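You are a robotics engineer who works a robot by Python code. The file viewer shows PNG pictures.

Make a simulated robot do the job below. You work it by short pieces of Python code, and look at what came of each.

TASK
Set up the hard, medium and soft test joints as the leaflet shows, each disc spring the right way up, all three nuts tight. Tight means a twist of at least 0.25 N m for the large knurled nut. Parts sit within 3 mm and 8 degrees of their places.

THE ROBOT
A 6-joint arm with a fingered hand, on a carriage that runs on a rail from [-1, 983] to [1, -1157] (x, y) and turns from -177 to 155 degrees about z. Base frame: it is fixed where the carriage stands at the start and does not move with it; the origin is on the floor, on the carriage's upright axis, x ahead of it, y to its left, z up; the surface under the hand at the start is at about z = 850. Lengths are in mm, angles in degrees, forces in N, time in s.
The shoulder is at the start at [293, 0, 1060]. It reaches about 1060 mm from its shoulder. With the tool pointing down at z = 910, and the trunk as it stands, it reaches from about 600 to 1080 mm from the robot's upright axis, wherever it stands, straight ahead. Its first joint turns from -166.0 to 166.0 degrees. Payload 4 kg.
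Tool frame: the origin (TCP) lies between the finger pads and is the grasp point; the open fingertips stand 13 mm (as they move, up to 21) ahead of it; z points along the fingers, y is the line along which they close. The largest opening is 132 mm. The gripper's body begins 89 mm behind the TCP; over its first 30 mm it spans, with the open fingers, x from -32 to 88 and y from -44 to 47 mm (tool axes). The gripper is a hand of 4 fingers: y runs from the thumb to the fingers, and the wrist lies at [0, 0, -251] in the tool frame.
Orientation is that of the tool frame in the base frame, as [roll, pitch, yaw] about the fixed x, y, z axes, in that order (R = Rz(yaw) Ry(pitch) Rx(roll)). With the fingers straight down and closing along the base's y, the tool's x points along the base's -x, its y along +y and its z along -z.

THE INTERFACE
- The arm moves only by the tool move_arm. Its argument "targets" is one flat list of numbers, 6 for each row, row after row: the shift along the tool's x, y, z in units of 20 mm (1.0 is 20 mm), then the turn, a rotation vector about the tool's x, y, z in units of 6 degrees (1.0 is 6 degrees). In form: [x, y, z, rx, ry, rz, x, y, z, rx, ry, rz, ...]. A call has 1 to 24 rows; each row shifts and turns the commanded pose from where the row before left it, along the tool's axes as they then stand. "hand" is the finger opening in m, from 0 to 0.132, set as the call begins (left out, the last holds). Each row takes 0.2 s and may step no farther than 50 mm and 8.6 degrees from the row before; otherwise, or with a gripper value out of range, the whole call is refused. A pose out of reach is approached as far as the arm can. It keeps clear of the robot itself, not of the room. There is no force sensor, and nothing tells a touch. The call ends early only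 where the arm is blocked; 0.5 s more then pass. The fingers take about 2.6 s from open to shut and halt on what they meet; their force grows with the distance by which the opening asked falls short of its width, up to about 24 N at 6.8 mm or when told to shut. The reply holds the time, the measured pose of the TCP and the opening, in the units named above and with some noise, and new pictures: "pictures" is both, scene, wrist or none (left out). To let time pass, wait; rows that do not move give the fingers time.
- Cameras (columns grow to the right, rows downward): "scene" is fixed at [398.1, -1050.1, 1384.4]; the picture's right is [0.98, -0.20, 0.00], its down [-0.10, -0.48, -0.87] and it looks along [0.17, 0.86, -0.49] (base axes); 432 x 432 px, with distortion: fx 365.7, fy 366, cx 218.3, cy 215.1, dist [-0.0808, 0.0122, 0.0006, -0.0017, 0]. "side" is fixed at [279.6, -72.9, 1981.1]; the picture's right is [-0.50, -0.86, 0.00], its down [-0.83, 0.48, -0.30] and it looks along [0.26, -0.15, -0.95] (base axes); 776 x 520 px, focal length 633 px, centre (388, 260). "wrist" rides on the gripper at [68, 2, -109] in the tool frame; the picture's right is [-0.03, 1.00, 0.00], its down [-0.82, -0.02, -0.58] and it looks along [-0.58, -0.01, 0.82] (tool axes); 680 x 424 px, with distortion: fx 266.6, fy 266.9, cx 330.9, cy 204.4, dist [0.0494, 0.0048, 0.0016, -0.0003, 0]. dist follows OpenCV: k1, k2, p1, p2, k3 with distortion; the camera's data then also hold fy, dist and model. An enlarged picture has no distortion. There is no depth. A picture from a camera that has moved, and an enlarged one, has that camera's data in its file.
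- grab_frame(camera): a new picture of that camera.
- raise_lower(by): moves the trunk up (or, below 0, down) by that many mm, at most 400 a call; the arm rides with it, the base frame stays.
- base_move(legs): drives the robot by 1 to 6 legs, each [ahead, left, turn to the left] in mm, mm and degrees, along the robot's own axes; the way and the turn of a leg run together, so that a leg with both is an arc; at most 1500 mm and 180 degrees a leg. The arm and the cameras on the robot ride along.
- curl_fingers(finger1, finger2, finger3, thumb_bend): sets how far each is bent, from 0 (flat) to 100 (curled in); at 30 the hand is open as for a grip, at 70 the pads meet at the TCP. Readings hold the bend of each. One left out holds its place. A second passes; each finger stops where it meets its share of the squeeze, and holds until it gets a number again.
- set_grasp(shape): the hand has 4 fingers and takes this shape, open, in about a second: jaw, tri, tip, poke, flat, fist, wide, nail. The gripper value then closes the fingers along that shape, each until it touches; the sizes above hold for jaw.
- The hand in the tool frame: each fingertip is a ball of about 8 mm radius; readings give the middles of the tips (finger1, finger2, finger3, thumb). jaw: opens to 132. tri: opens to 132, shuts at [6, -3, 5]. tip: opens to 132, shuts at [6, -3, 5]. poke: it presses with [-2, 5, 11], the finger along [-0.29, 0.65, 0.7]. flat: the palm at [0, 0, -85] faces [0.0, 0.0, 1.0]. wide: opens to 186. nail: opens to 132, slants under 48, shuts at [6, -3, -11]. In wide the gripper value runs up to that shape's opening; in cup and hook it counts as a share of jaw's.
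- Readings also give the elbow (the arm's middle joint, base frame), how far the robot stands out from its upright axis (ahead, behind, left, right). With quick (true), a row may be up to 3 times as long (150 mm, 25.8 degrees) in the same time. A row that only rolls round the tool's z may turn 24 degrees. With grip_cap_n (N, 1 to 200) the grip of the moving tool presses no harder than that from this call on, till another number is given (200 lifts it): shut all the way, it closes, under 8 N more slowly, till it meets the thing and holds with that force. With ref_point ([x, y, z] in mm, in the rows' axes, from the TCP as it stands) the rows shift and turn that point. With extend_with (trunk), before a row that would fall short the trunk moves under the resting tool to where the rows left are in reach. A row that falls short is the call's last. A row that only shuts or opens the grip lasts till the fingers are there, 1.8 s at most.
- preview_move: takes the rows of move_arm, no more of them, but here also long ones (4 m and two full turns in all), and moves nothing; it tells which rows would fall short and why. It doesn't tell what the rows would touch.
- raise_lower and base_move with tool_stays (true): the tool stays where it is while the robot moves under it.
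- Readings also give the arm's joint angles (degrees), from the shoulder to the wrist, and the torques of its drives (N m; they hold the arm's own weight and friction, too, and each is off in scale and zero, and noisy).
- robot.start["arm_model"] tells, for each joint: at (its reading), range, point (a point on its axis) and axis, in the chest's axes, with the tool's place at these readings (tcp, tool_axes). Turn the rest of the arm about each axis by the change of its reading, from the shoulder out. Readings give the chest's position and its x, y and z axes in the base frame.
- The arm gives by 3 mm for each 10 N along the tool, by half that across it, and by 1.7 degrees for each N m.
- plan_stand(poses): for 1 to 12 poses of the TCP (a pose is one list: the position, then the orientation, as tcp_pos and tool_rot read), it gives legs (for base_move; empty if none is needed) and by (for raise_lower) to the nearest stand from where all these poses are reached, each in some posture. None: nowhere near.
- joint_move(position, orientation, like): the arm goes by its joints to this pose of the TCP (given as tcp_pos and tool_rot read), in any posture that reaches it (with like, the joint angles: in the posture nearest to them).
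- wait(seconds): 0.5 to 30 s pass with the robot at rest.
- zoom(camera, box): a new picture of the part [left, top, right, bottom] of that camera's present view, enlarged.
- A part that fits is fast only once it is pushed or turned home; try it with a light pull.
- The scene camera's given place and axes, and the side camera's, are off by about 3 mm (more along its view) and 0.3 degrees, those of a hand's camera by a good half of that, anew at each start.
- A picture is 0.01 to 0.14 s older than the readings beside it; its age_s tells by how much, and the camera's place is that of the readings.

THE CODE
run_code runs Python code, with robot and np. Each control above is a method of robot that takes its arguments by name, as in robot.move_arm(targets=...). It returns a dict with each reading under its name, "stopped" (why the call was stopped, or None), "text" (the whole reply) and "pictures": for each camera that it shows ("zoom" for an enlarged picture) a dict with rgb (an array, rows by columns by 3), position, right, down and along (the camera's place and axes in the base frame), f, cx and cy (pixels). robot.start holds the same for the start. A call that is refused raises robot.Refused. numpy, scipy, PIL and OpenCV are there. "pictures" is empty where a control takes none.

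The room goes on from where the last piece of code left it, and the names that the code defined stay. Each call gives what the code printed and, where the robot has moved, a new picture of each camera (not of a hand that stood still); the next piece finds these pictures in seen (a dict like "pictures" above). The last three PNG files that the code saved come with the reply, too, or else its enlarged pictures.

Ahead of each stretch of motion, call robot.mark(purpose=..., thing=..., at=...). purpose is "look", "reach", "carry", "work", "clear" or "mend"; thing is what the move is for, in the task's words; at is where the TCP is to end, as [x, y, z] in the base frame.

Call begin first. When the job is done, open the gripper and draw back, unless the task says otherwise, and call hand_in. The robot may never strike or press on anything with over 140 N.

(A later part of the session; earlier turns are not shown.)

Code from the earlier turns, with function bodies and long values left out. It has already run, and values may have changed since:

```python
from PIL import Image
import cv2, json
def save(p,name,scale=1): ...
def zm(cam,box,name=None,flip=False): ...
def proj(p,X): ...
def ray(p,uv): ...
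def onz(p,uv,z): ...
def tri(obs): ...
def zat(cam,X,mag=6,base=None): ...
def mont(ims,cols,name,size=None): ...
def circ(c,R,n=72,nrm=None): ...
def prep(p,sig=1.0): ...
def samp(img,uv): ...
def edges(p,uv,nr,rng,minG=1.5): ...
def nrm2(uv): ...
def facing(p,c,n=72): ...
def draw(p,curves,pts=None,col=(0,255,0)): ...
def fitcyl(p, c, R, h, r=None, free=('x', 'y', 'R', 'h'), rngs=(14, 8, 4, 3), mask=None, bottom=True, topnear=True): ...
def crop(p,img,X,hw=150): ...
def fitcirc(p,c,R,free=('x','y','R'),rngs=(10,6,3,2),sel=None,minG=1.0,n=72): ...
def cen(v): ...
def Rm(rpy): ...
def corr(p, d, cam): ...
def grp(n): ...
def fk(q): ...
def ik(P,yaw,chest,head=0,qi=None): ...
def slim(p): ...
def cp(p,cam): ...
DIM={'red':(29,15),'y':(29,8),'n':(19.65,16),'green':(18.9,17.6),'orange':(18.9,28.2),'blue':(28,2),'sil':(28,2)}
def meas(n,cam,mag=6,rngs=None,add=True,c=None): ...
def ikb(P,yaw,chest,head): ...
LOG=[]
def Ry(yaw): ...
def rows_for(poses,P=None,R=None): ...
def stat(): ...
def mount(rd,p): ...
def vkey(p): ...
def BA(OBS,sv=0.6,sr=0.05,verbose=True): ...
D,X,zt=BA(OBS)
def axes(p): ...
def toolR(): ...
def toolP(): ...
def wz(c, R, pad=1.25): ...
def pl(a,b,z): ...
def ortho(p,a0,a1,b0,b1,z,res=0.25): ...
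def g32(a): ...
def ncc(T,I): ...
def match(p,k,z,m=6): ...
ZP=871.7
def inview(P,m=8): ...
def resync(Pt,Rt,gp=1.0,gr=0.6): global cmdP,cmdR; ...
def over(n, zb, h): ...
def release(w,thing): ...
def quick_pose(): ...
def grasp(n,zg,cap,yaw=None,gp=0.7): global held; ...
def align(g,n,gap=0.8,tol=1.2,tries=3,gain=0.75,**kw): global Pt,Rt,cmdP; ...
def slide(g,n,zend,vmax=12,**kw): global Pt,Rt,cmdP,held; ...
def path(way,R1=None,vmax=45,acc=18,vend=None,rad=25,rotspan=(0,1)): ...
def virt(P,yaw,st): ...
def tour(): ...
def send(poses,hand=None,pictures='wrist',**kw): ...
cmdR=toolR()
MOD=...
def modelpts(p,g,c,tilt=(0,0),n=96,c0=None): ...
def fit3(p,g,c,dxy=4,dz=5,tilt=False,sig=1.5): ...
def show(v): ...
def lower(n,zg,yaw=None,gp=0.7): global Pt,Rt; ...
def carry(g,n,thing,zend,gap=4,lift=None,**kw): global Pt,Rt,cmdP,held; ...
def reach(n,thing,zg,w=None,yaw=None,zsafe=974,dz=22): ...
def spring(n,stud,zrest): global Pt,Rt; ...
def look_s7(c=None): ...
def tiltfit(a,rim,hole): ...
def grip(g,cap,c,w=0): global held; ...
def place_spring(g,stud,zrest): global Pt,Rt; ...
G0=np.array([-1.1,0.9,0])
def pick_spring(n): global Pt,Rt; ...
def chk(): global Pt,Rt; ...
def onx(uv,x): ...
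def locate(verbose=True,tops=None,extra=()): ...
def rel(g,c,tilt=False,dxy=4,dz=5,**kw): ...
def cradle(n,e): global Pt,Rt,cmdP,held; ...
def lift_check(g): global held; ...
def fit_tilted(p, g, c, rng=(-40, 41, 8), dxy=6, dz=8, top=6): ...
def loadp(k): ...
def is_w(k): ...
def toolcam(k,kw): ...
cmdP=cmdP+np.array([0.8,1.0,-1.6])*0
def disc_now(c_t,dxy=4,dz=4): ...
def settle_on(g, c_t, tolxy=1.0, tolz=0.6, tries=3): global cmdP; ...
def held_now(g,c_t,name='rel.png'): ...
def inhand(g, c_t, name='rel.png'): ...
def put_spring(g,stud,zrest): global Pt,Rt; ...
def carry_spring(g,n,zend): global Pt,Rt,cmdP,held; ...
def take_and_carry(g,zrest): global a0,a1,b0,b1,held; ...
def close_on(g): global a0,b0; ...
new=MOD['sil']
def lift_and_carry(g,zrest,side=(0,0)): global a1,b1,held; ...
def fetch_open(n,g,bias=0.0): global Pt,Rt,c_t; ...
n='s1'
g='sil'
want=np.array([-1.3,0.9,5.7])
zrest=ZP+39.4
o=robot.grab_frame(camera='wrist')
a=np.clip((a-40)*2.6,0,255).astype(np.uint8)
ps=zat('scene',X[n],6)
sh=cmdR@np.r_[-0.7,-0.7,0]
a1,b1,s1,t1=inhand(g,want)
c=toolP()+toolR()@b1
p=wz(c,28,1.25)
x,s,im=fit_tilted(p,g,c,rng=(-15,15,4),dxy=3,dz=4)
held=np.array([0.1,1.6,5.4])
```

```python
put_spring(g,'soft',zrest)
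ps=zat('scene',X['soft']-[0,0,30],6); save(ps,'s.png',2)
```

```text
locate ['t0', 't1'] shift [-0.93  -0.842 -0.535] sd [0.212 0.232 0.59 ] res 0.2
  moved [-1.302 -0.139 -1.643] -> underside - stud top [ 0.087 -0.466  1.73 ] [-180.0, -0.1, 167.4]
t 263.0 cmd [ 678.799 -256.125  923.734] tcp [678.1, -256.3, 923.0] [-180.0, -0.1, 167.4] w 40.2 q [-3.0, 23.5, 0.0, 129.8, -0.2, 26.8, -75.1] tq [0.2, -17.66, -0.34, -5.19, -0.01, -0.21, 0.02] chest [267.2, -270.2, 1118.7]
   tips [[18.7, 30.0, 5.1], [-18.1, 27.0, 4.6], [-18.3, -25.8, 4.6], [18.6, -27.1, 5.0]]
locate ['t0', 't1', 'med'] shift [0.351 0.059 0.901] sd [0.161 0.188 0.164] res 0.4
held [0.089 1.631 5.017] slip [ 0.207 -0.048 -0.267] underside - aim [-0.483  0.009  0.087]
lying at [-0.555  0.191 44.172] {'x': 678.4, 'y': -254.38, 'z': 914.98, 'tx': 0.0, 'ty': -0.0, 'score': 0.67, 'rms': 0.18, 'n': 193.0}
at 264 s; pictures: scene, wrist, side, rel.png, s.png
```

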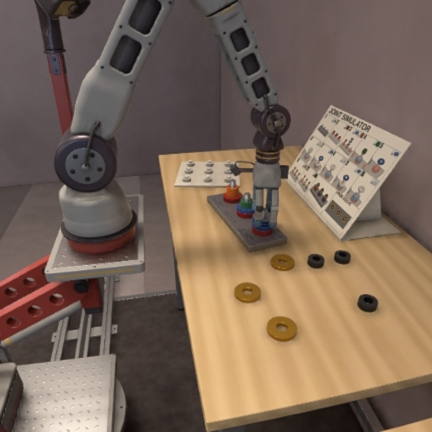

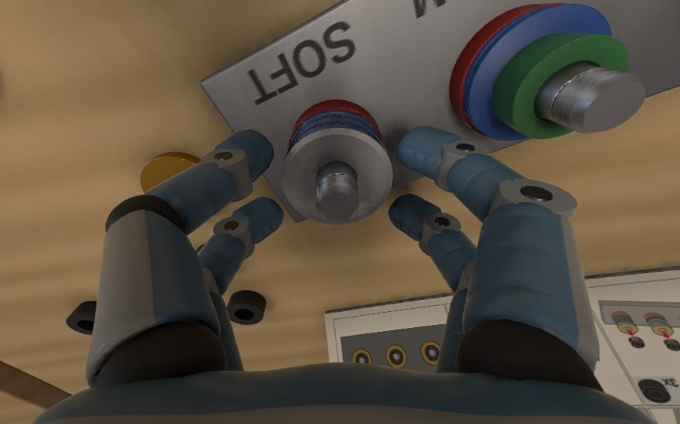

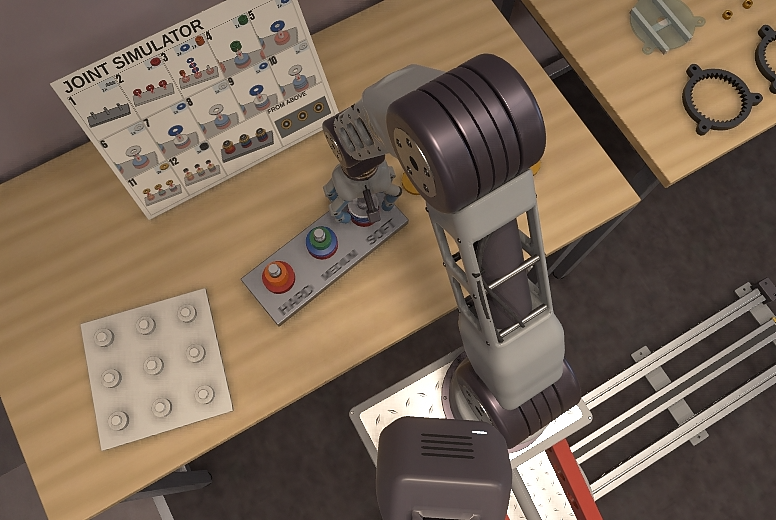

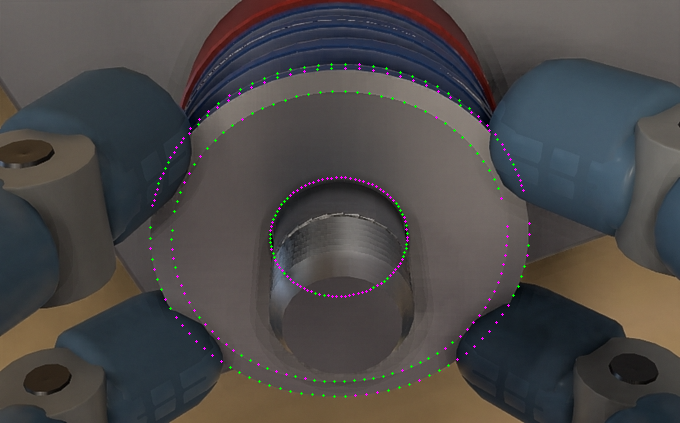

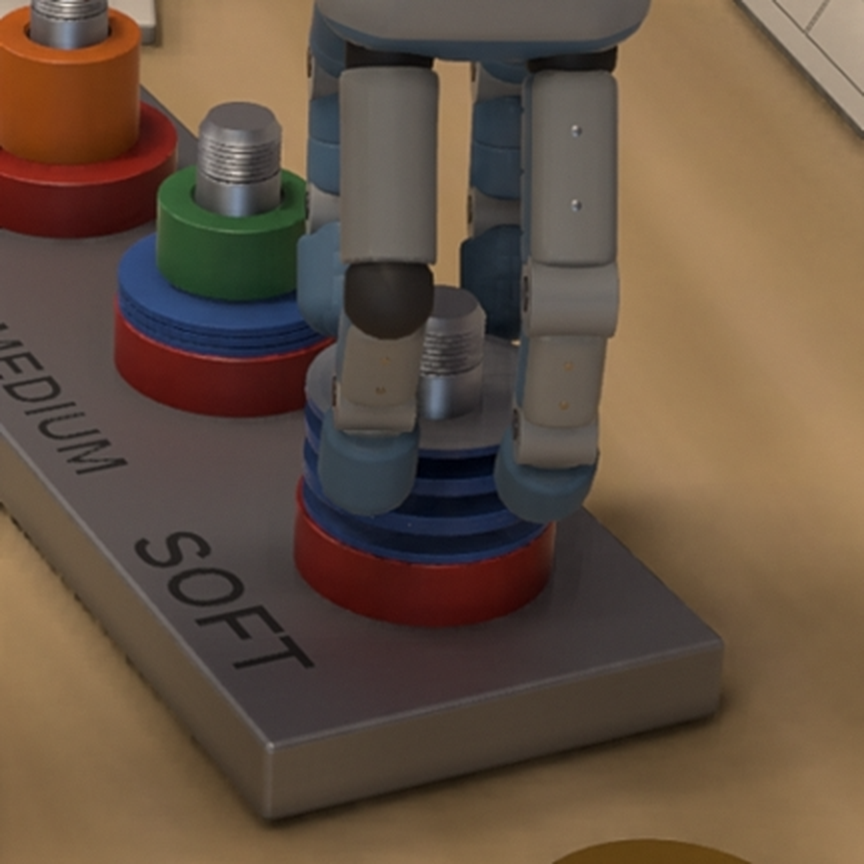

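```python
p1=zm('side',[120,130,250,217]); p2=zm('side',[210,85,340,172]); mont([p1,p2],2,'l.png')
ims=[zat('scene',X[k],6) for k in ('y1','y2','y3','n1')]
mont(ims,2,'w.png',size=(600,600))
print(MOD['y'],MOD['n'])
```

```text
[(29, -0.4, 'far', 1), (28.6, 0, 'near', 0.5), (29, -7.7, 'near', 1), (11.3, 0, 'all', 0.3)] [(19.65, 0, 'far', 1), (19.65, 0, 'near', 0.7), (19.65, -16, 'near', 1), (10.25, 0, 'all', 0.5)]
at 264 s; pictures: l.png, w.png
```

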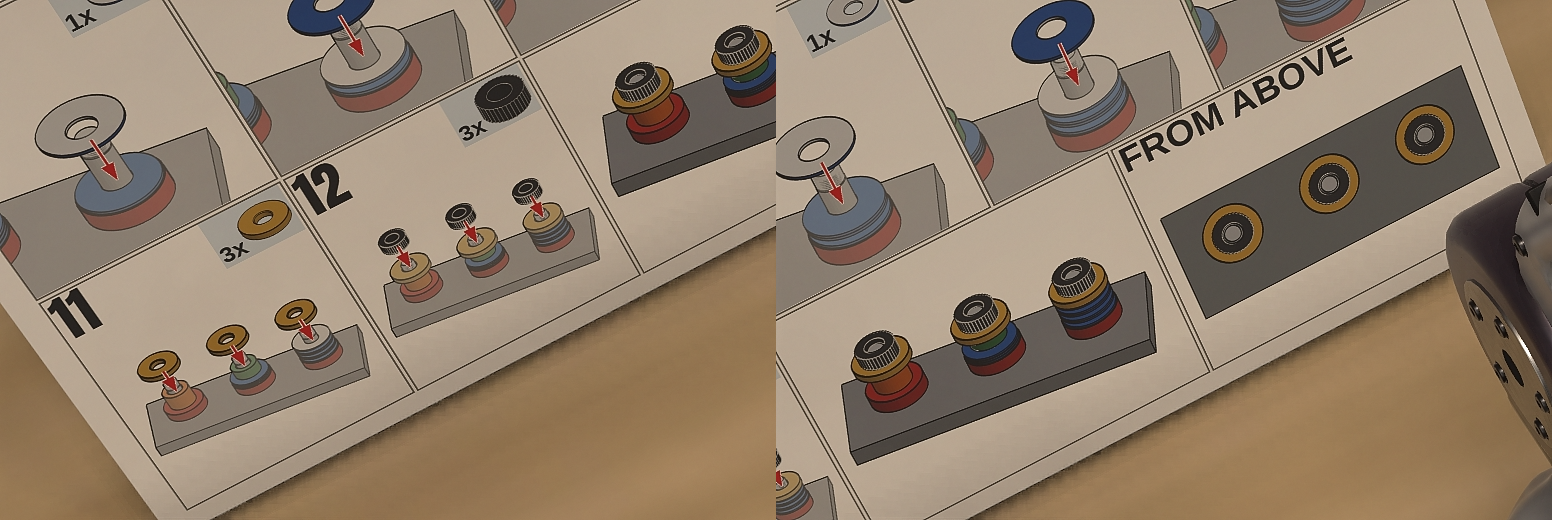

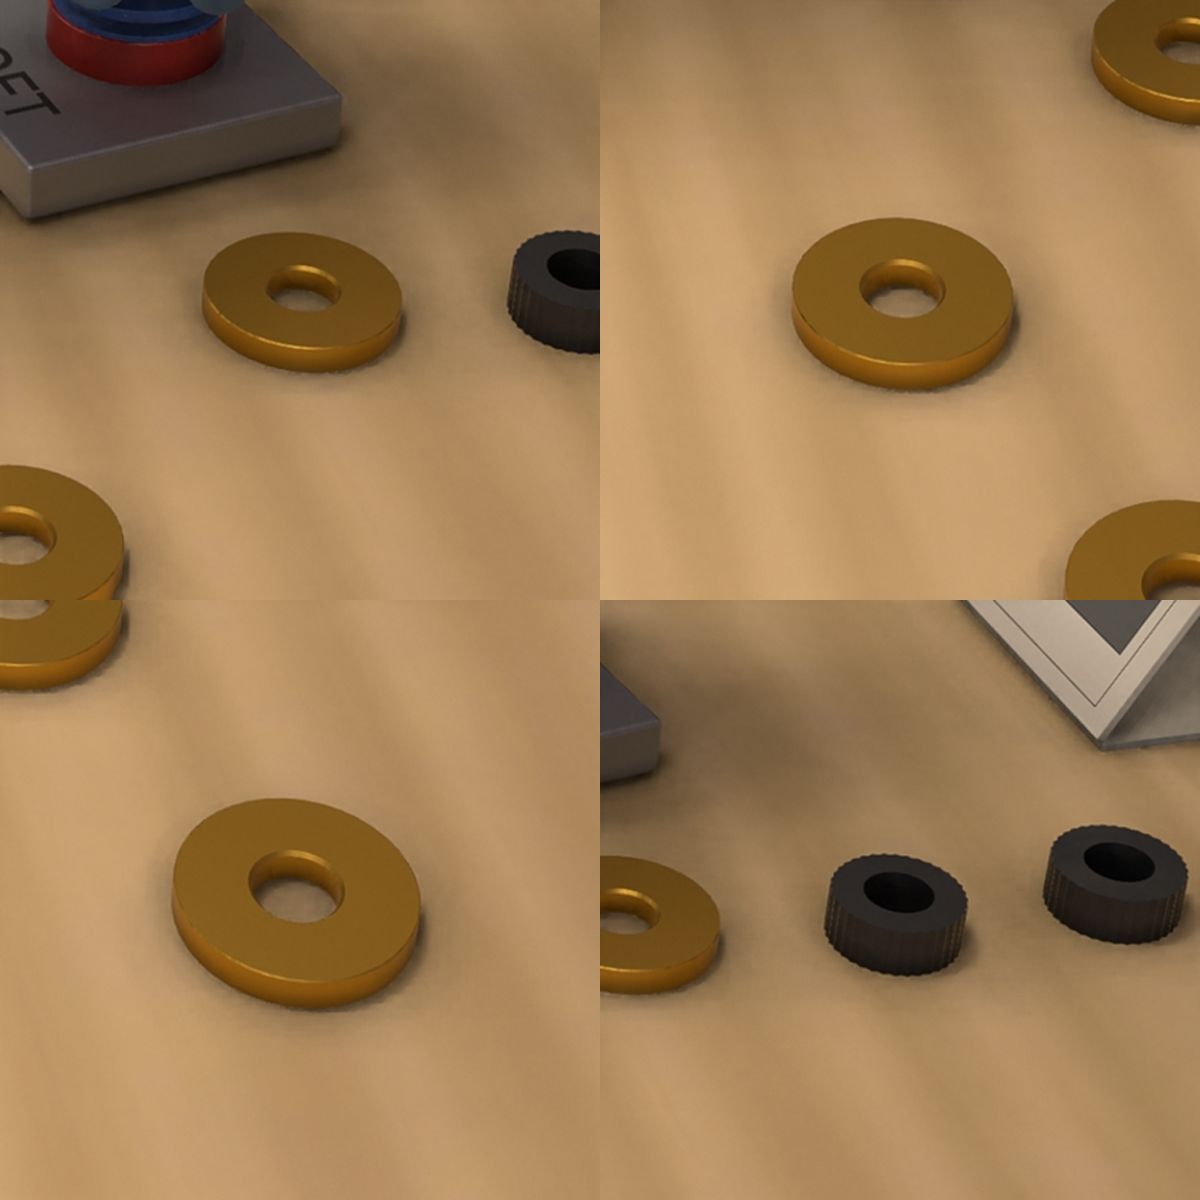

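```python
print(len(LOG))
for i,(P,R,rr,w) in enumerate(LOG):
    ft=rr.get('fingertips')
    if ft and np.mean([t[2] for t in ft])<2: print(i,rr['time'],np.round(P,1),rr['tcp_pos'],rr['tool_rot'],rr['gripper_width'],ft,rr['joint torques'],list(w.keys())[-3:])
import os,glob
print(os.getcwd()); fs=sorted(glob.glob('*.png'),key=os.path.getmtime); print(len(fs),fs[:10],fs[-10:])
```

```text
143
33 73.7 [597.  133.1 874.3] [596.7, 134.2, 873.9] [-179.9, 0.0, 166.7] 23.3 [[17.4, 10.9, 1.4], [-18.1, 10.6, 0.6], [-17.2, -11.3, 1.4], [18.7, -12.8, 1.8]] [0.1, -23.86, -0.65, -5.24, 0.05, -0.26, 0.04] ['f', 'cx', 'cy']
48 102.5 [825. -20. 925.] [824.2, -19.5, 924.0] [-179.8, -0.2, 179.8] 47.8 [[17.4, 31.6, -11.5], [-18.2, 31.4, -10.8], [-18.3, -30.5, -11.6], [18.9, -32.0, -10.9]] [0.48, -27.13, -0.2, -7.13, 0.02, -0.16, 0.0] ['f', 'cx', 'cy']
49 104.0 [842.3 -12.2 859.6] [842.2, -12.0, 858.8] [179.9, 0.1, -179.9] 50.6 [[18.0, 33.8, -9.2], [-18.2, 33.1, -9.3], [-17.2, -33.1, -8.8], [18.8, -32.7, -7.8]] [-0.06, -28.93, -0.29, -6.19, -0.04, -0.25, 0.04] ['f', 'cx', 'cy']
50 105.0 [842.3 -12.2 849.1] [842.6, -10.7, 849.8] [179.9, 0.1, -179.9] 50.1 [[18.0, 33.8, -9.2], [-17.8, 32.8, -8.9], [-17.2, -33.1, -8.8], [19.5, -32.7, -9.2]] [1.32, -24.86, -0.19, -5.45, -0.15, -0.57, -0.02] ['f', 'cx', 'cy']
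51 105.8 [842.3 -12.2 846.1] [842.6, -10.2, 849.4] [180.0, 0.3, -179.7] 50.1 [[17.6, 32.7, -9.3], [-18.1, 32.3, -9.4], [-18.5, -33.7, -8.8], [18.9, -32.7, -9.3]] [1.13, -21.23, -0.3, -3.74, -0.1, -0.84, 0.01] ['f', 'cx', 'cy']
52 106.5 [842.3 -12.2 846.1] [842.6, -10.2, 847.2] [179.9, 0.3, -179.7] 40.3 [[17.4, 27.6, -10.0], [-17.9, 28.2, -11.1], [-18.3, -27.6, -10.9], [19.6, -27.8, -10.3]] [0.81, -22.92, -0.56, -3.93, -0.04, -0.18, 0.0] ['f', 'cx', 'cy']
53 107.3 [842.3 -12.2 856.1] [842.4, -12.5, 854.2] [180.0, 0.2, -179.7] 39.6 [[17.4, 27.6, -10.0], [-17.9, 28.2, -11.1], [-18.1, -27.2, -11.0], [18.6, -27.2, -9.8]] [0.48, -28.64, -0.27, -6.67, 0.0, -0.13, 0.03] ['f', 'cx', 'cy']
54 112.5 [ 659.5 -157.1  938.5] [660.8, -156.7, 938.1] [-179.9, 0.2, 155.0] 38.3 [[17.4, 27.6, -10.0], [-18.3, 26.7, -10.7], [-18.1, -27.2, -11.0], [18.8, -26.0, -11.3]] [0.58, -17.56, -0.44, -5.18, 0.07, -0.21, -0.01] ['f', 'cx', 'cy']
55 113.1 [ 659.  -157.3  934.5] [657.2, -157.8, 934.4] [-179.9, 0.2, 155.0] 37.9 [[17.4, 27.6, -10.0], [-18.3, 26.7, -10.7], [-17.9, -27.3, -9.9], [18.8, -26.0, -11.3]] [0.5, -17.74, -0.13, -5.16, 0.1, -0.25, -0.01] ['f', 'cx', 'cy']
56 115.0 [ 659.  -157.3  894. ] [659.4, -157.0, 894.6] [-179.9, 0.3, 155.0] 36.7 [[17.6, 26.4, -10.9], [-17.8, 27.3, -11.7], [-18.5, -28.3, -11.2], [19.3, -21.7, -13.6]] [0.8, -17.41, -0.28, -2.03, -0.04, 0.67, 0.03] ['f', 'cx', 'cy']
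57 115.8 [ 659.  -157.   894.5] [657.7, -156.9, 894.7] [-179.9, 0.2, 155.0] 49.6 [[17.9, 33.6, -9.2], [-18.0, 33.8, -8.8], [-18.1, -32.5, -9.1], [19.0, -33.3, -10.3]] [0.29, -18.86, -0.38, -3.86, 0.02, -0.25, 0.04] ['f', 'cx', 'cy']
58 118.4 [560. -70. 972.] [558.2, -69.0, 970.3] [180.0, 0.2, 167.1] 49.8 [[17.9, 33.6, -9.2], [-18.5, 33.1, -10.5], [-18.1, -32.5, -9.1], [19.0, -33.3, -10.3]] [0.63, -14.14, -0.35, -5.09, 0.11, -0.07, 0.05] ['f', 'cx', 'cy']
/workdir/runs/start0
14 ['scene.png', 'side.png', 'loc.png', 'c.png', 'a.png', 'rel2.png', 'b.png', 's0.png', 's1.png', 'z.png'] ['a.png', 'rel2.png', 'b.png', 's0.png', 's1.png', 'z.png', 'rel.png', 's.png', 'l.png', 'w.png']
at 264 s; pictures: none, as the robot has not moved
```

```python
YAW=155; n='y1'; g='y'; ZG=851.2
print(G0)
Pt,Rt=reach(n,'yellow washer',ZG,dz=48)
r=robot.set_grasp(shape='nail'); stat()
ps=zat('scene',X[n]+[0,0,40],4); save(ps,'s.png',2)
```

```text
[-1.1  0.9  0. ]
t 266.8 cmd [ 691.019 -378.854  899.2  ] tcp [689.7, -377.5, 896.9] [179.9, -0.5, 155.1] w 57.3 q [13.4, 28.8, 0.0, 125.7, 0.2, 25.9, -79.6] tq [0.64, -19.55, -0.42, -4.37, 0.01, -0.23, 0.02] chest [267.2, -270.2, 1118.7]
   tips [[18.2, 36.8, 4.6], [-17.7, 35.9, 5.1], [-16.9, -37.4, 4.7], [18.7, -36.2, 4.6]]
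by part [-0.567  1.29  -1.154] by readings [-1.104  1.096 -1.54 ] {'x': 692.07, 'y': -378.95, 'z': 857.96, 'tx': -0.0, 'ty': 0.0, 'score': 0.78, 'rms': 0.12, 'n': 167.0}
t 267.7 cmd [ 691.019 -378.854  899.2  ] tcp [689.7, -377.5, 896.8] [-180.0, -0.3, 154.9] w 123.8 q [13.4, 28.8, 0.0, 125.7, 0.2, 25.8, -79.6] tq [0.52, -20.15, -0.31, -4.72, 0.05, -0.16, 0.05] chest [267.2, -270.2, 1118.7]
   tips [[16.8, 72.6, 5.0], [-18.0, 73.0, 5.3], [-18.1, -73.0, 4.7], [17.8, -71.9, 5.7]]
at 268 s; pictures: scene, wrist, side, rel.png, s.png
```

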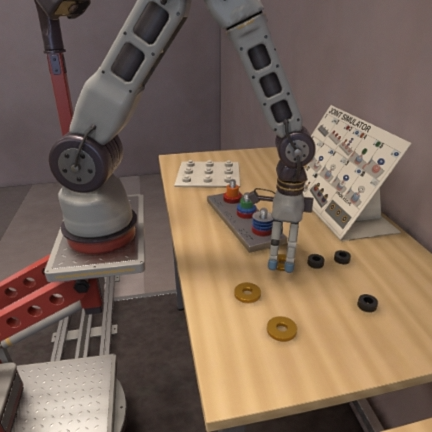

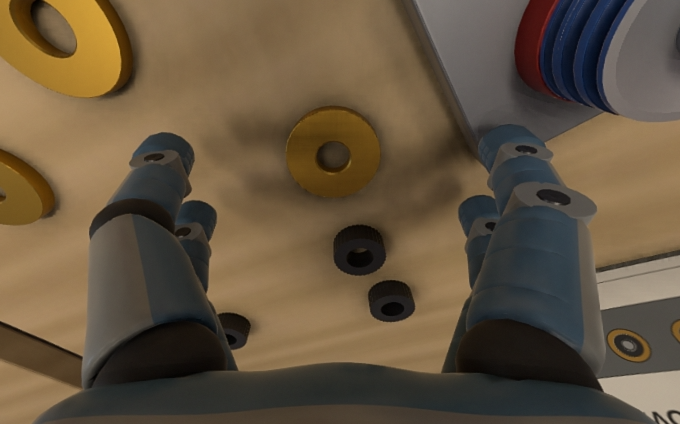

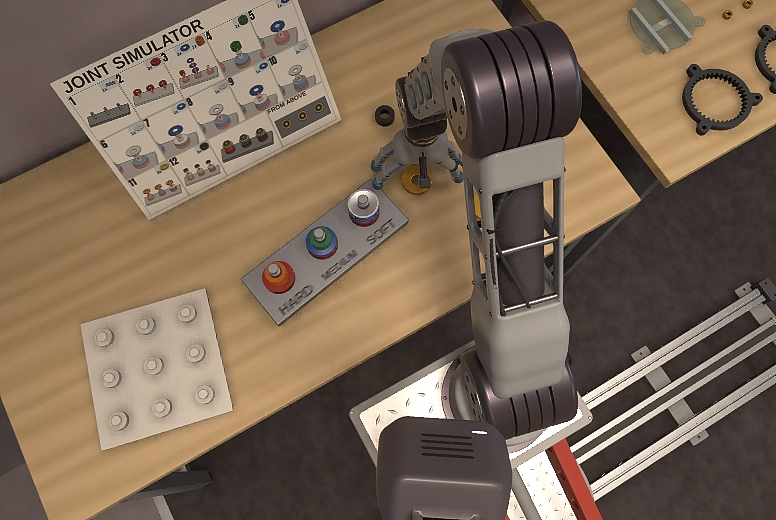

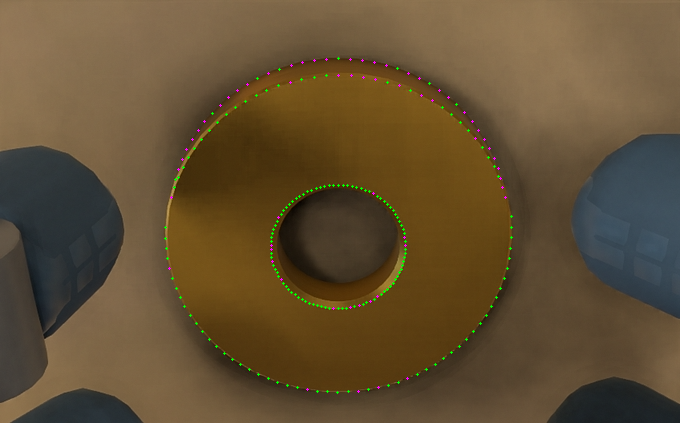

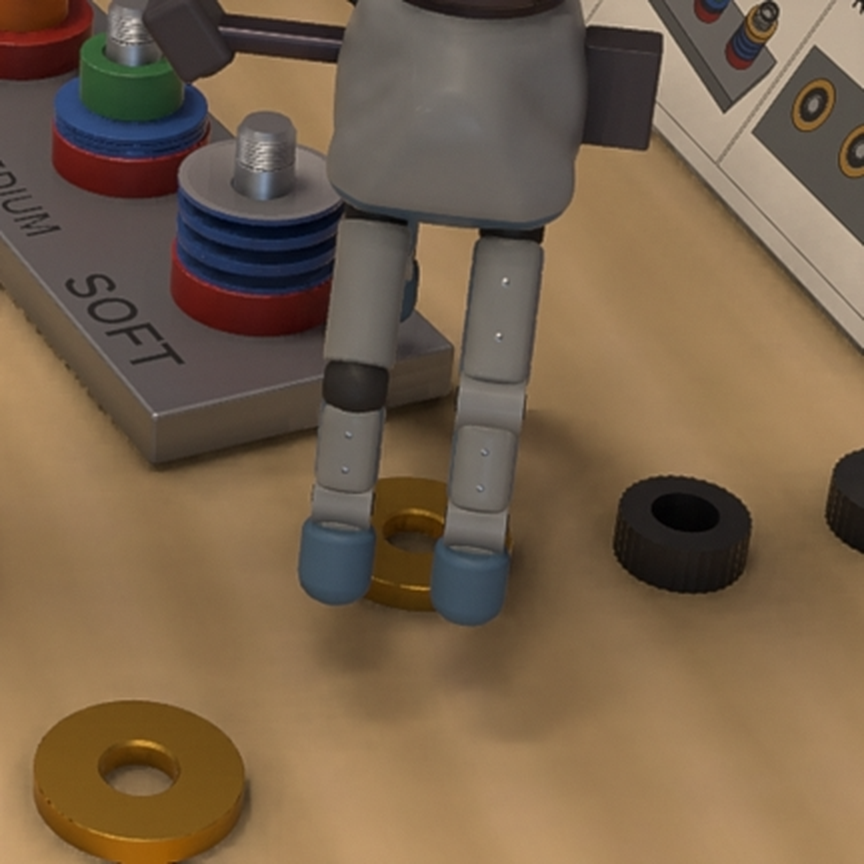

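```python
resync(Pt,Rt,0.7,0.5)
gp=np.r_[X[n][:2],ZG]-Ry(YAW)@G0
z0=cmdP[2]; zs=[z0-1,z0-3,z0-5.5,z0-8.5,z0-12,z0-15.5,z0-19,z0-23,870.5,866.5,863.5]
send([(np.r_[cmdP[:2]+(gp-cmdP)[:2]*min(1,(k+1)/4),z],Ry(YAW)) for k,z in enumerate(zs)],hand=50); stat()
d,v=rel(g,X[n],dxy=3,dz=3); Pt=X[n]-d; Rt=toolR(); print('part in tool',Rt.T@d,'tcp-aim',Pt-gp,show(v)); Image.fromarray(v['img']).save('rel.png')
ps=zat('scene',X[n]+[0,0,20],6); save(ps,'s.png',2)
```

```text
t 270.4 cmd [ 691.019 -378.854  863.5  ] tcp [689.9, -380.0, 863.2] [179.9, -0.3, 154.9] w 49.9 q [13.6, 33.2, 0.0, 125.8, 0.3, 21.3, -79.8] tq [-0.1, -21.34, -0.22, -4.0, -0.03, -0.21, 0.06] chest [267.2, -270.2, 1118.7]
   tips [[17.9, 32.6, -8.9], [-17.9, 31.9, -9.7], [-18.2, -33.0, -10.2], [18.3, -33.2, -9.3]]
part in tool [-1.502  1.144  6.125] tcp-aim [-0.443 -0.078 12.511] {'x': 692.07, 'y': -378.59, 'z': 858.1, 'tx': 0.0, 'ty': 0.0, 'score': 0.77, 'rms': 0.11, 'n': 129.0}
at 270 s; pictures: scene, wrist, side, rel.png, s.png
```

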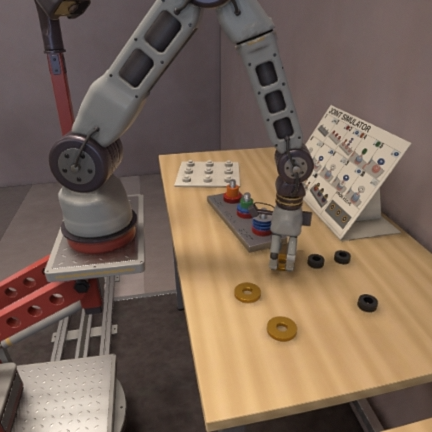

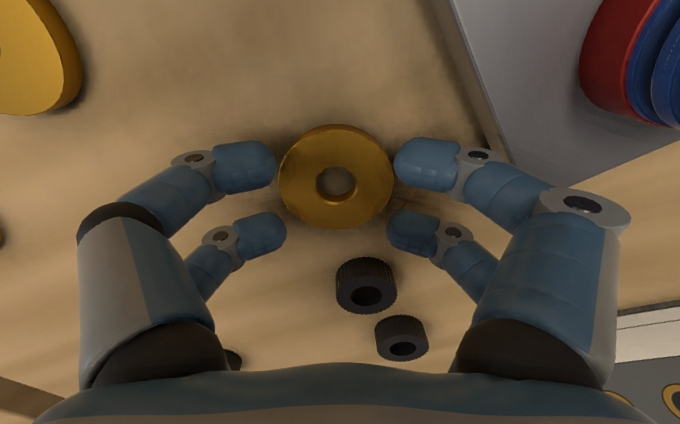

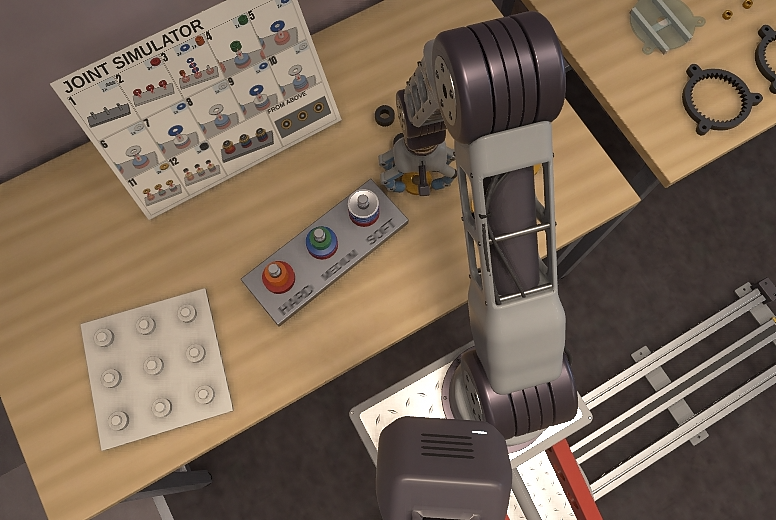

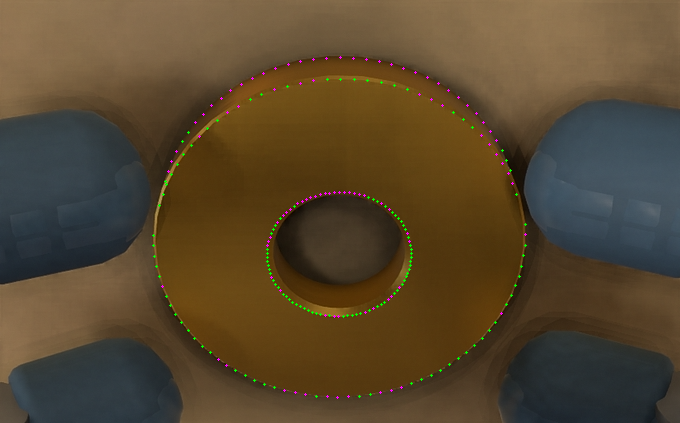

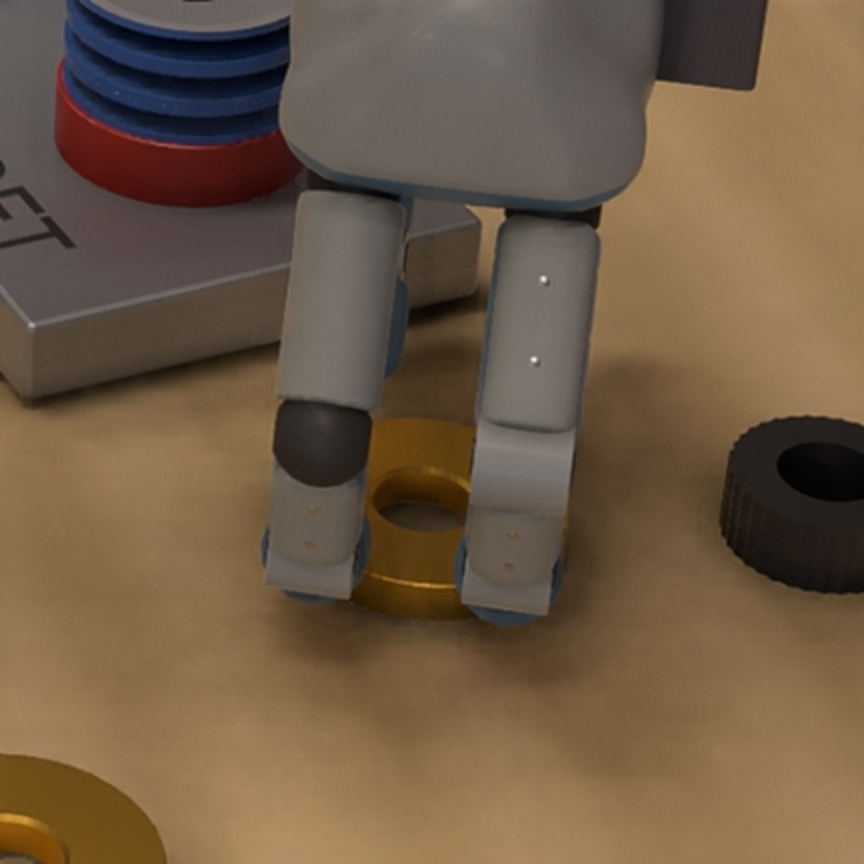

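```python
dz=ZG-Pt[2]
send([(cmdP+[0,0,dz*f],cmdR) for f in (0.4,0.75,0.93,1.0)]); stat()
d,v=rel(g,X[n],dxy=3,dz=3); Pt=X[n]-d; Rt=toolR(); print('part in tool',Rt.T@d,'tcp-aim',Pt-gp,show(v))
assert np.linalg.norm((Pt-gp)[:2])<2.2 and abs(Pt[2]-gp[2])<1.6
v=grip(g,12,d,w=35)
ps=zat('scene',X[n]+[0,0,10],6); save(ps,'s.png',2)
```

```text
t 271.6 cmd [ 691.019 -378.854  850.989] tcp [690.9, -379.3, 851.6] [179.9, 0.0, 155.1] w 49.9 q [13.6, 34.8, 0.0, 126.1, 0.4, 19.1, -79.9] tq [0.83, -21.23, -0.19, -3.35, 0.01, -0.25, 0.0] chest [267.2, -270.2, 1118.7]
   tips [[18.6, 33.5, -8.4], [-17.9, 31.9, -9.7], [-18.2, -33.0, -10.2], [18.9, -33.2, -10.4]]
part in tool [-1.549  0.92  -6.229] tcp-aim [-0.411  0.191  0.15 ] {'x': 693.12, 'y': -378.35, 'z': 857.69, 'tx': 0.0, 'ty': 0.0, 'score': 0.77, 'rms': 0.15, 'n': 129.0}
t 272.5 cmd [ 691.019 -378.854  850.989] tcp [690.6, -379.5, 851.8] [179.9, -0.1, 155.1] w 41.8 q [13.6, 34.7, 0.0, 126.1, 0.4, 19.1, -79.9] tq [0.23, -20.96, -0.17, -4.24, -0.01, -0.14, 0.08] chest [267.2, -270.2, 1118.7]
   tips [[18.4, 28.9, -9.7], [-18.3, 30.3, -11.4], [-17.7, -29.2, -11.2], [20.0, -28.6, -9.8]]
held [-1.911  1.675 -6.045] {'x': 693.54, 'y': -378.01, 'z': 857.59, 'tx': 0.0, 'ty': 0.0, 'score': 0.7, 'rms': 0.15, 'n': 118.0, 'tilt': 0.51}
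at 273 s; pictures: scene, wrist, side, rel.png, s.png
```

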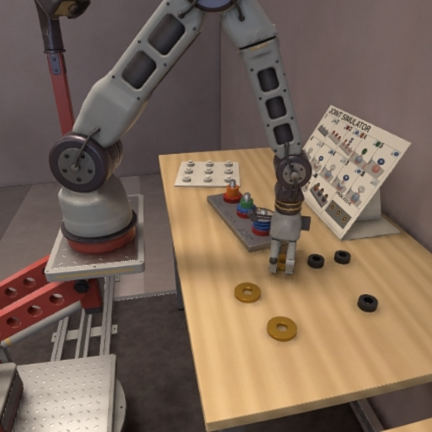

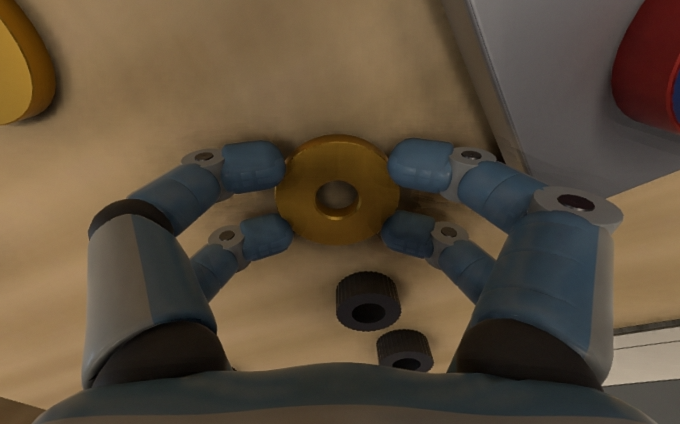

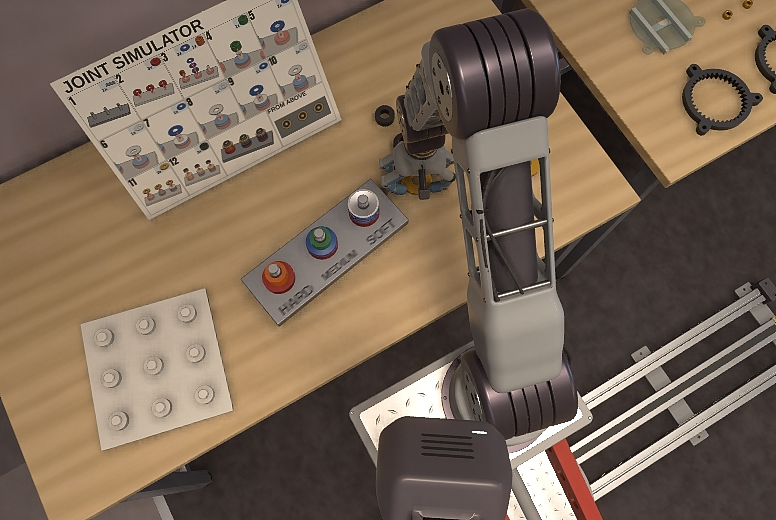

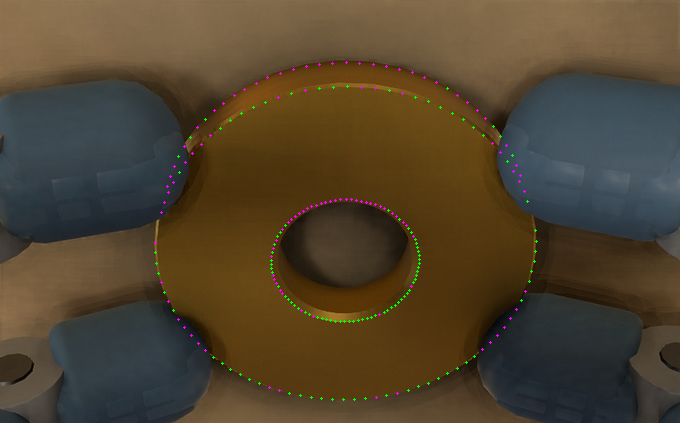

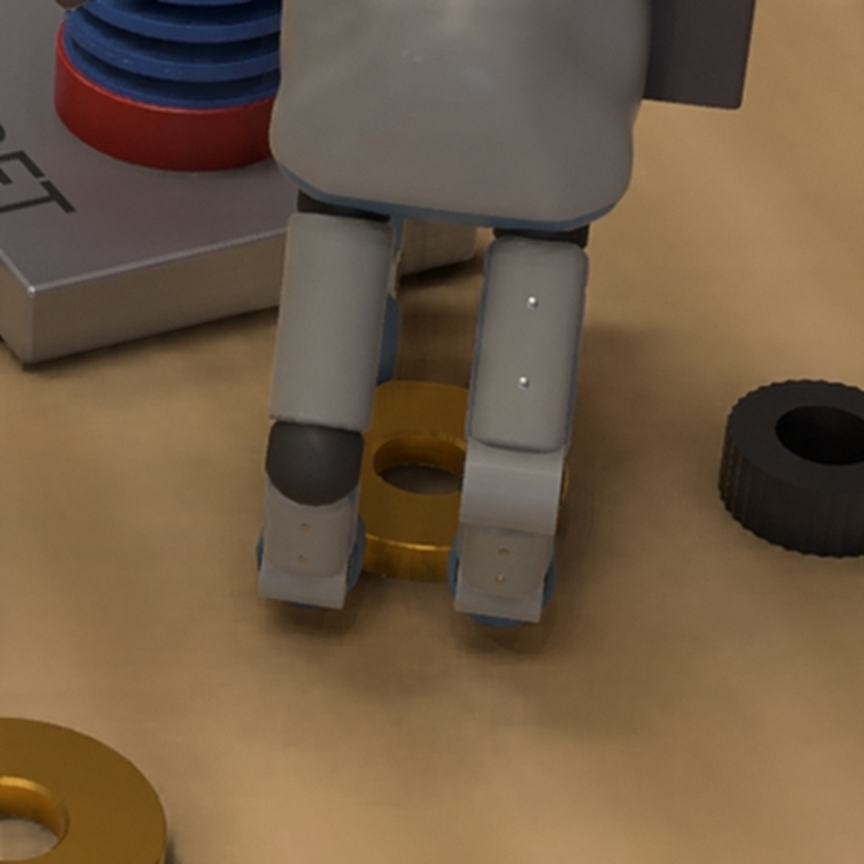

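```python
REST={'hard':ZP+43.2,'med':ZP+43.3,'soft':ZP+44.1}
def carry_washer(stud):
    global held,Pt,Rt,cmdP
    g='y'; h=8; robot.mark(purpose='carry',thing='yellow washer',at=list(over(stud,REST[stud],h)))
    send([(cmdP+[0,0,z],cmdR) for z in (3,8,14)])
    a,b,s_,t=inhand(g,held); assert s_>0.55 and t<3 and np.linalg.norm(a-held)<1.2 and r['gripper_width']>40,'lift'
    held=(a+b)/2; resync(quick_pose()[0]+[0,0,0.4],toolR(),0.7,0.3)
    hov=over(stud,X[stud][2]+3.5,h); zs=964
    send(path([np.r_[cmdP[:2],zs],np.r_[hov[:2],zs],hov],Ry(YAW),vmax=42,acc=14,rad=[62,18],rotspan=(0.12,0.85))); stat()
    a,b,s_,t=inhand(g,held); assert s_>0.5 and t<4 and np.linalg.norm(a-held)<2,'lost'
    held=(a+b)/2
    Pt,Rt=locate(); err=Pt+Rt@(held+[0,0,h])-X[stud]; print('off cmd',Pt-cmdP,'underside - stud top',err)
    return err
err=carry_washer('hard')
```

```text
in hand: at fixed depth [-1.609  1.63  -6.045] free [-1.474  1.625 -6.243] tilt -0.0 -0.1 score 0.71 w 41.5
t 276.8 cmd [641.365 -58.608 942.326] tcp [641.6, -58.2, 940.3] [179.8, 0.1, 155.1] w 41.3 q [-30.4, 22.9, 0.0, 126.4, 0.1, 30.6, -35.6] tq [0.3, -19.19, -0.09, -5.09, 0.08, -0.21, -0.02] chest [267.2, -270.2, 1118.7]
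   tips [[18.4, 28.9, -9.7], [-18.8, 29.8, -10.8], [-17.7, -29.2, -11.2], [18.5, -27.8, -10.7]]
  in hand: at fixed depth [-1.46   1.81  -6.144] free [-2.     1.797 -5.342] tilt -0.2 0.5 score 0.7 w 41.3
locate ['t4', 't5'] shift [-0.291  0.131  0.022] sd [0.199 0.216 0.491] res 0.1
off cmd [ 0.338 -0.128 -1.383] underside - stud top [ 0.587 -0.042  1.724]
at 277 s; pictures: scene, wrist, side, rel.png
```

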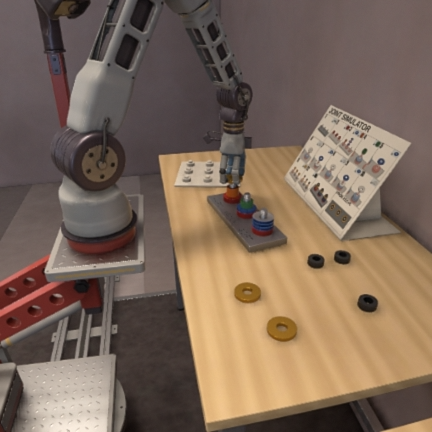

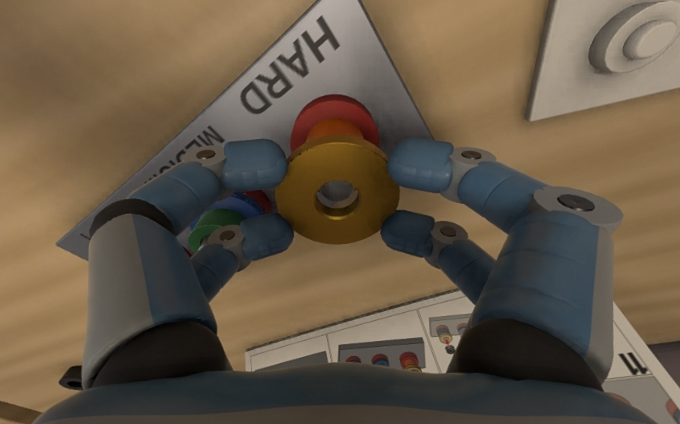

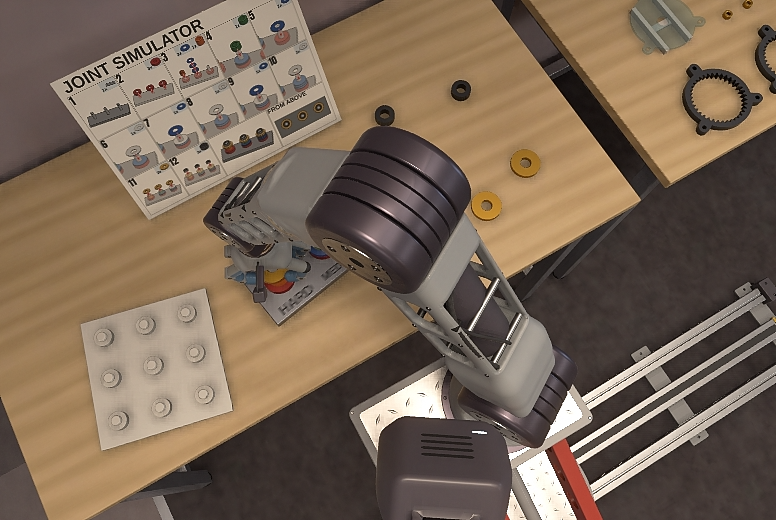

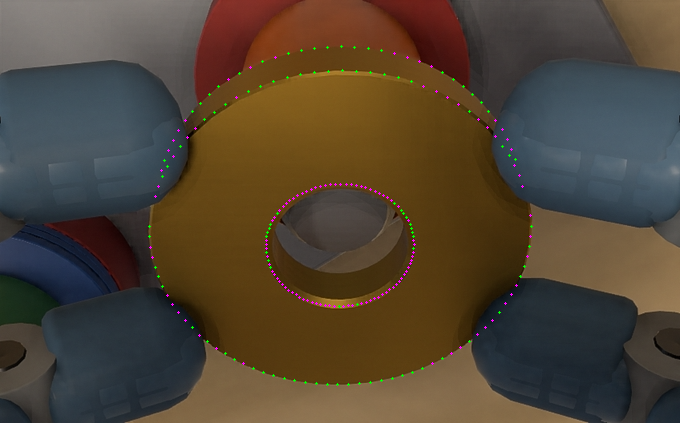

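```python
def put_washer(stud):
    global Pt,Rt
    g='y'
    err=align(g,stud,gap=0.8,tol=1.1,gain=0.8)
    assert np.linalg.norm(err[:2])<1.2
    e=slide(g,stud,REST[stud]+1.2); assert np.linalg.norm(e)<2.5
    resync(Pt,Rt,0.3,0.3)
    release(51,'yellow washer')
    d,v=rel(g,np.r_[X[stud][:2],REST[stud]+8]+toolP()-Pt,dxy=2,dz=3); print('lying at',Pt+d-np.r_[X[stud][:2],ZP],show(v))
put_washer('hard')
```

```text
t 278.2 cmd [641.12  -58.687 918.357] tcp [639.3, -59.2, 918.8] [179.8, 0.1, 155.1] w 41.3 q [-30.5, 25.4, 0.0, 127.1, 0.1, 27.4, -35.5] tq [0.05, -19.01, -0.6, -4.31, -0.12, -0.15, 0.06] chest [267.1, -270.2, 1118.7]
   tips [[18.5, 29.0, -10.6], [-18.8, 29.8, -10.8], [-17.7, -29.2, -11.2], [18.5, -27.8, -10.7]]
locate ['t4', 't5'] shift [-0.142  0.988 -0.38 ] sd [0.187 0.21  0.464] res 0.1
held [-2.436  1.766 -5.441] slip [-0.706 -0.037  0.302] underside - aim [-0.079 -0.379  1.157]
lying at [-0.28  -0.18  54.764] {'x': 643.3, 'y': -58.98, 'z': 926.84, 'tx': -0.0, 'ty': -0.0, 'score': 0.8, 'rms': 0.24, 'n': 98.0}
at 279 s; pictures: scene, wrist, side, rel.png
```

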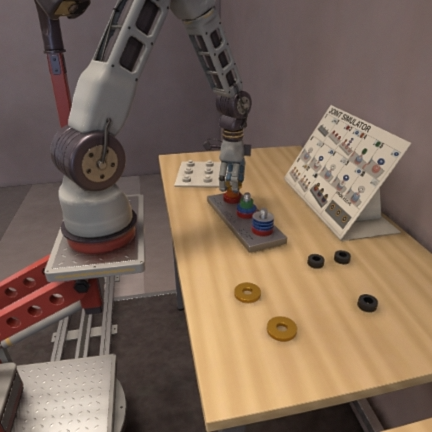

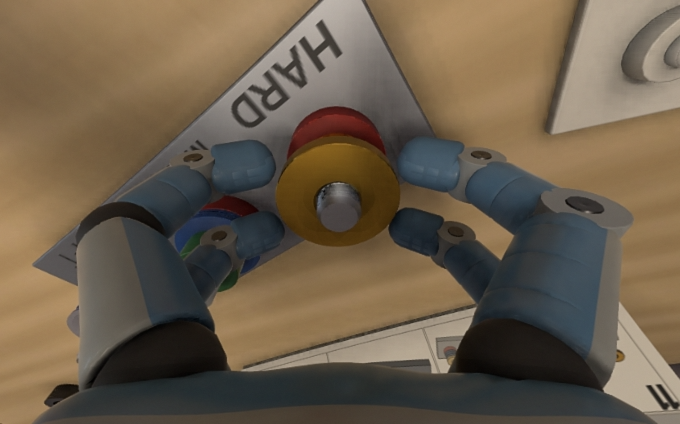

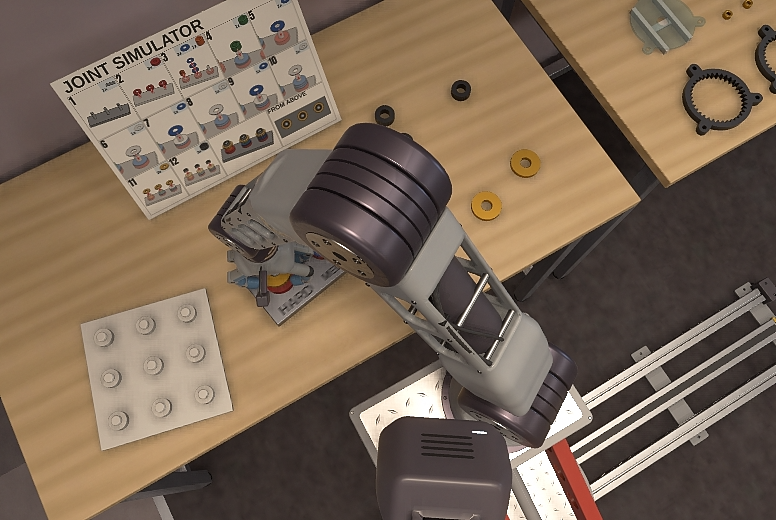

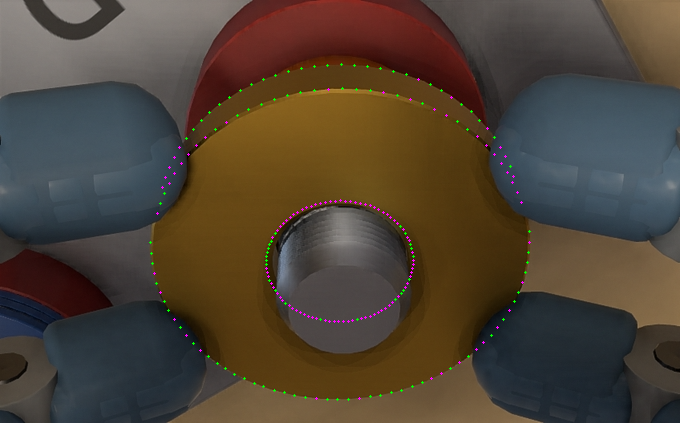

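```python
o=robot.grab_frame(camera='wrist'); curw=o['pictures']['wrist']
Pt,Rt=locate()
d,v=rel('y',np.r_[X['hard'][:2],ZP+52]+toolP()-Pt,dxy=2,dz=4); print('lying at',Pt+d-np.r_[X['hard'][:2],ZP],show(v))
t=fit3(v['p'],'y',cen(v),1,1,tilt=True); print(show(t))
Image.fromarray(cv2.resize(v['img'],None,fx=1.6,fy=1.6)).save('rel.png')
ps=zat('scene',X['hard']-[0,0,25],6); save(ps,'s.png',2.3)
```

```text
locate ['t4', 't5'] shift [ 0.089  0.051 -0.955] sd [0.192 0.202 0.46 ] res 0.3
lying at [-0.392 -0.107 53.911] {'x': 642.95, 'y': -57.95, 'z': 926.56, 'tx': -0.0, 'ty': -0.0, 'score': 0.8, 'rms': 0.24, 'n': 104.0}
{'x': 643.07, 'y': -57.99, 'z': 926.08, 'tx': -0.32, 'ty': -0.87, 'score': 0.78, 'rms': 0.14, 'n': 99.0}
at 279 s; pictures: rel.png, s.png
```

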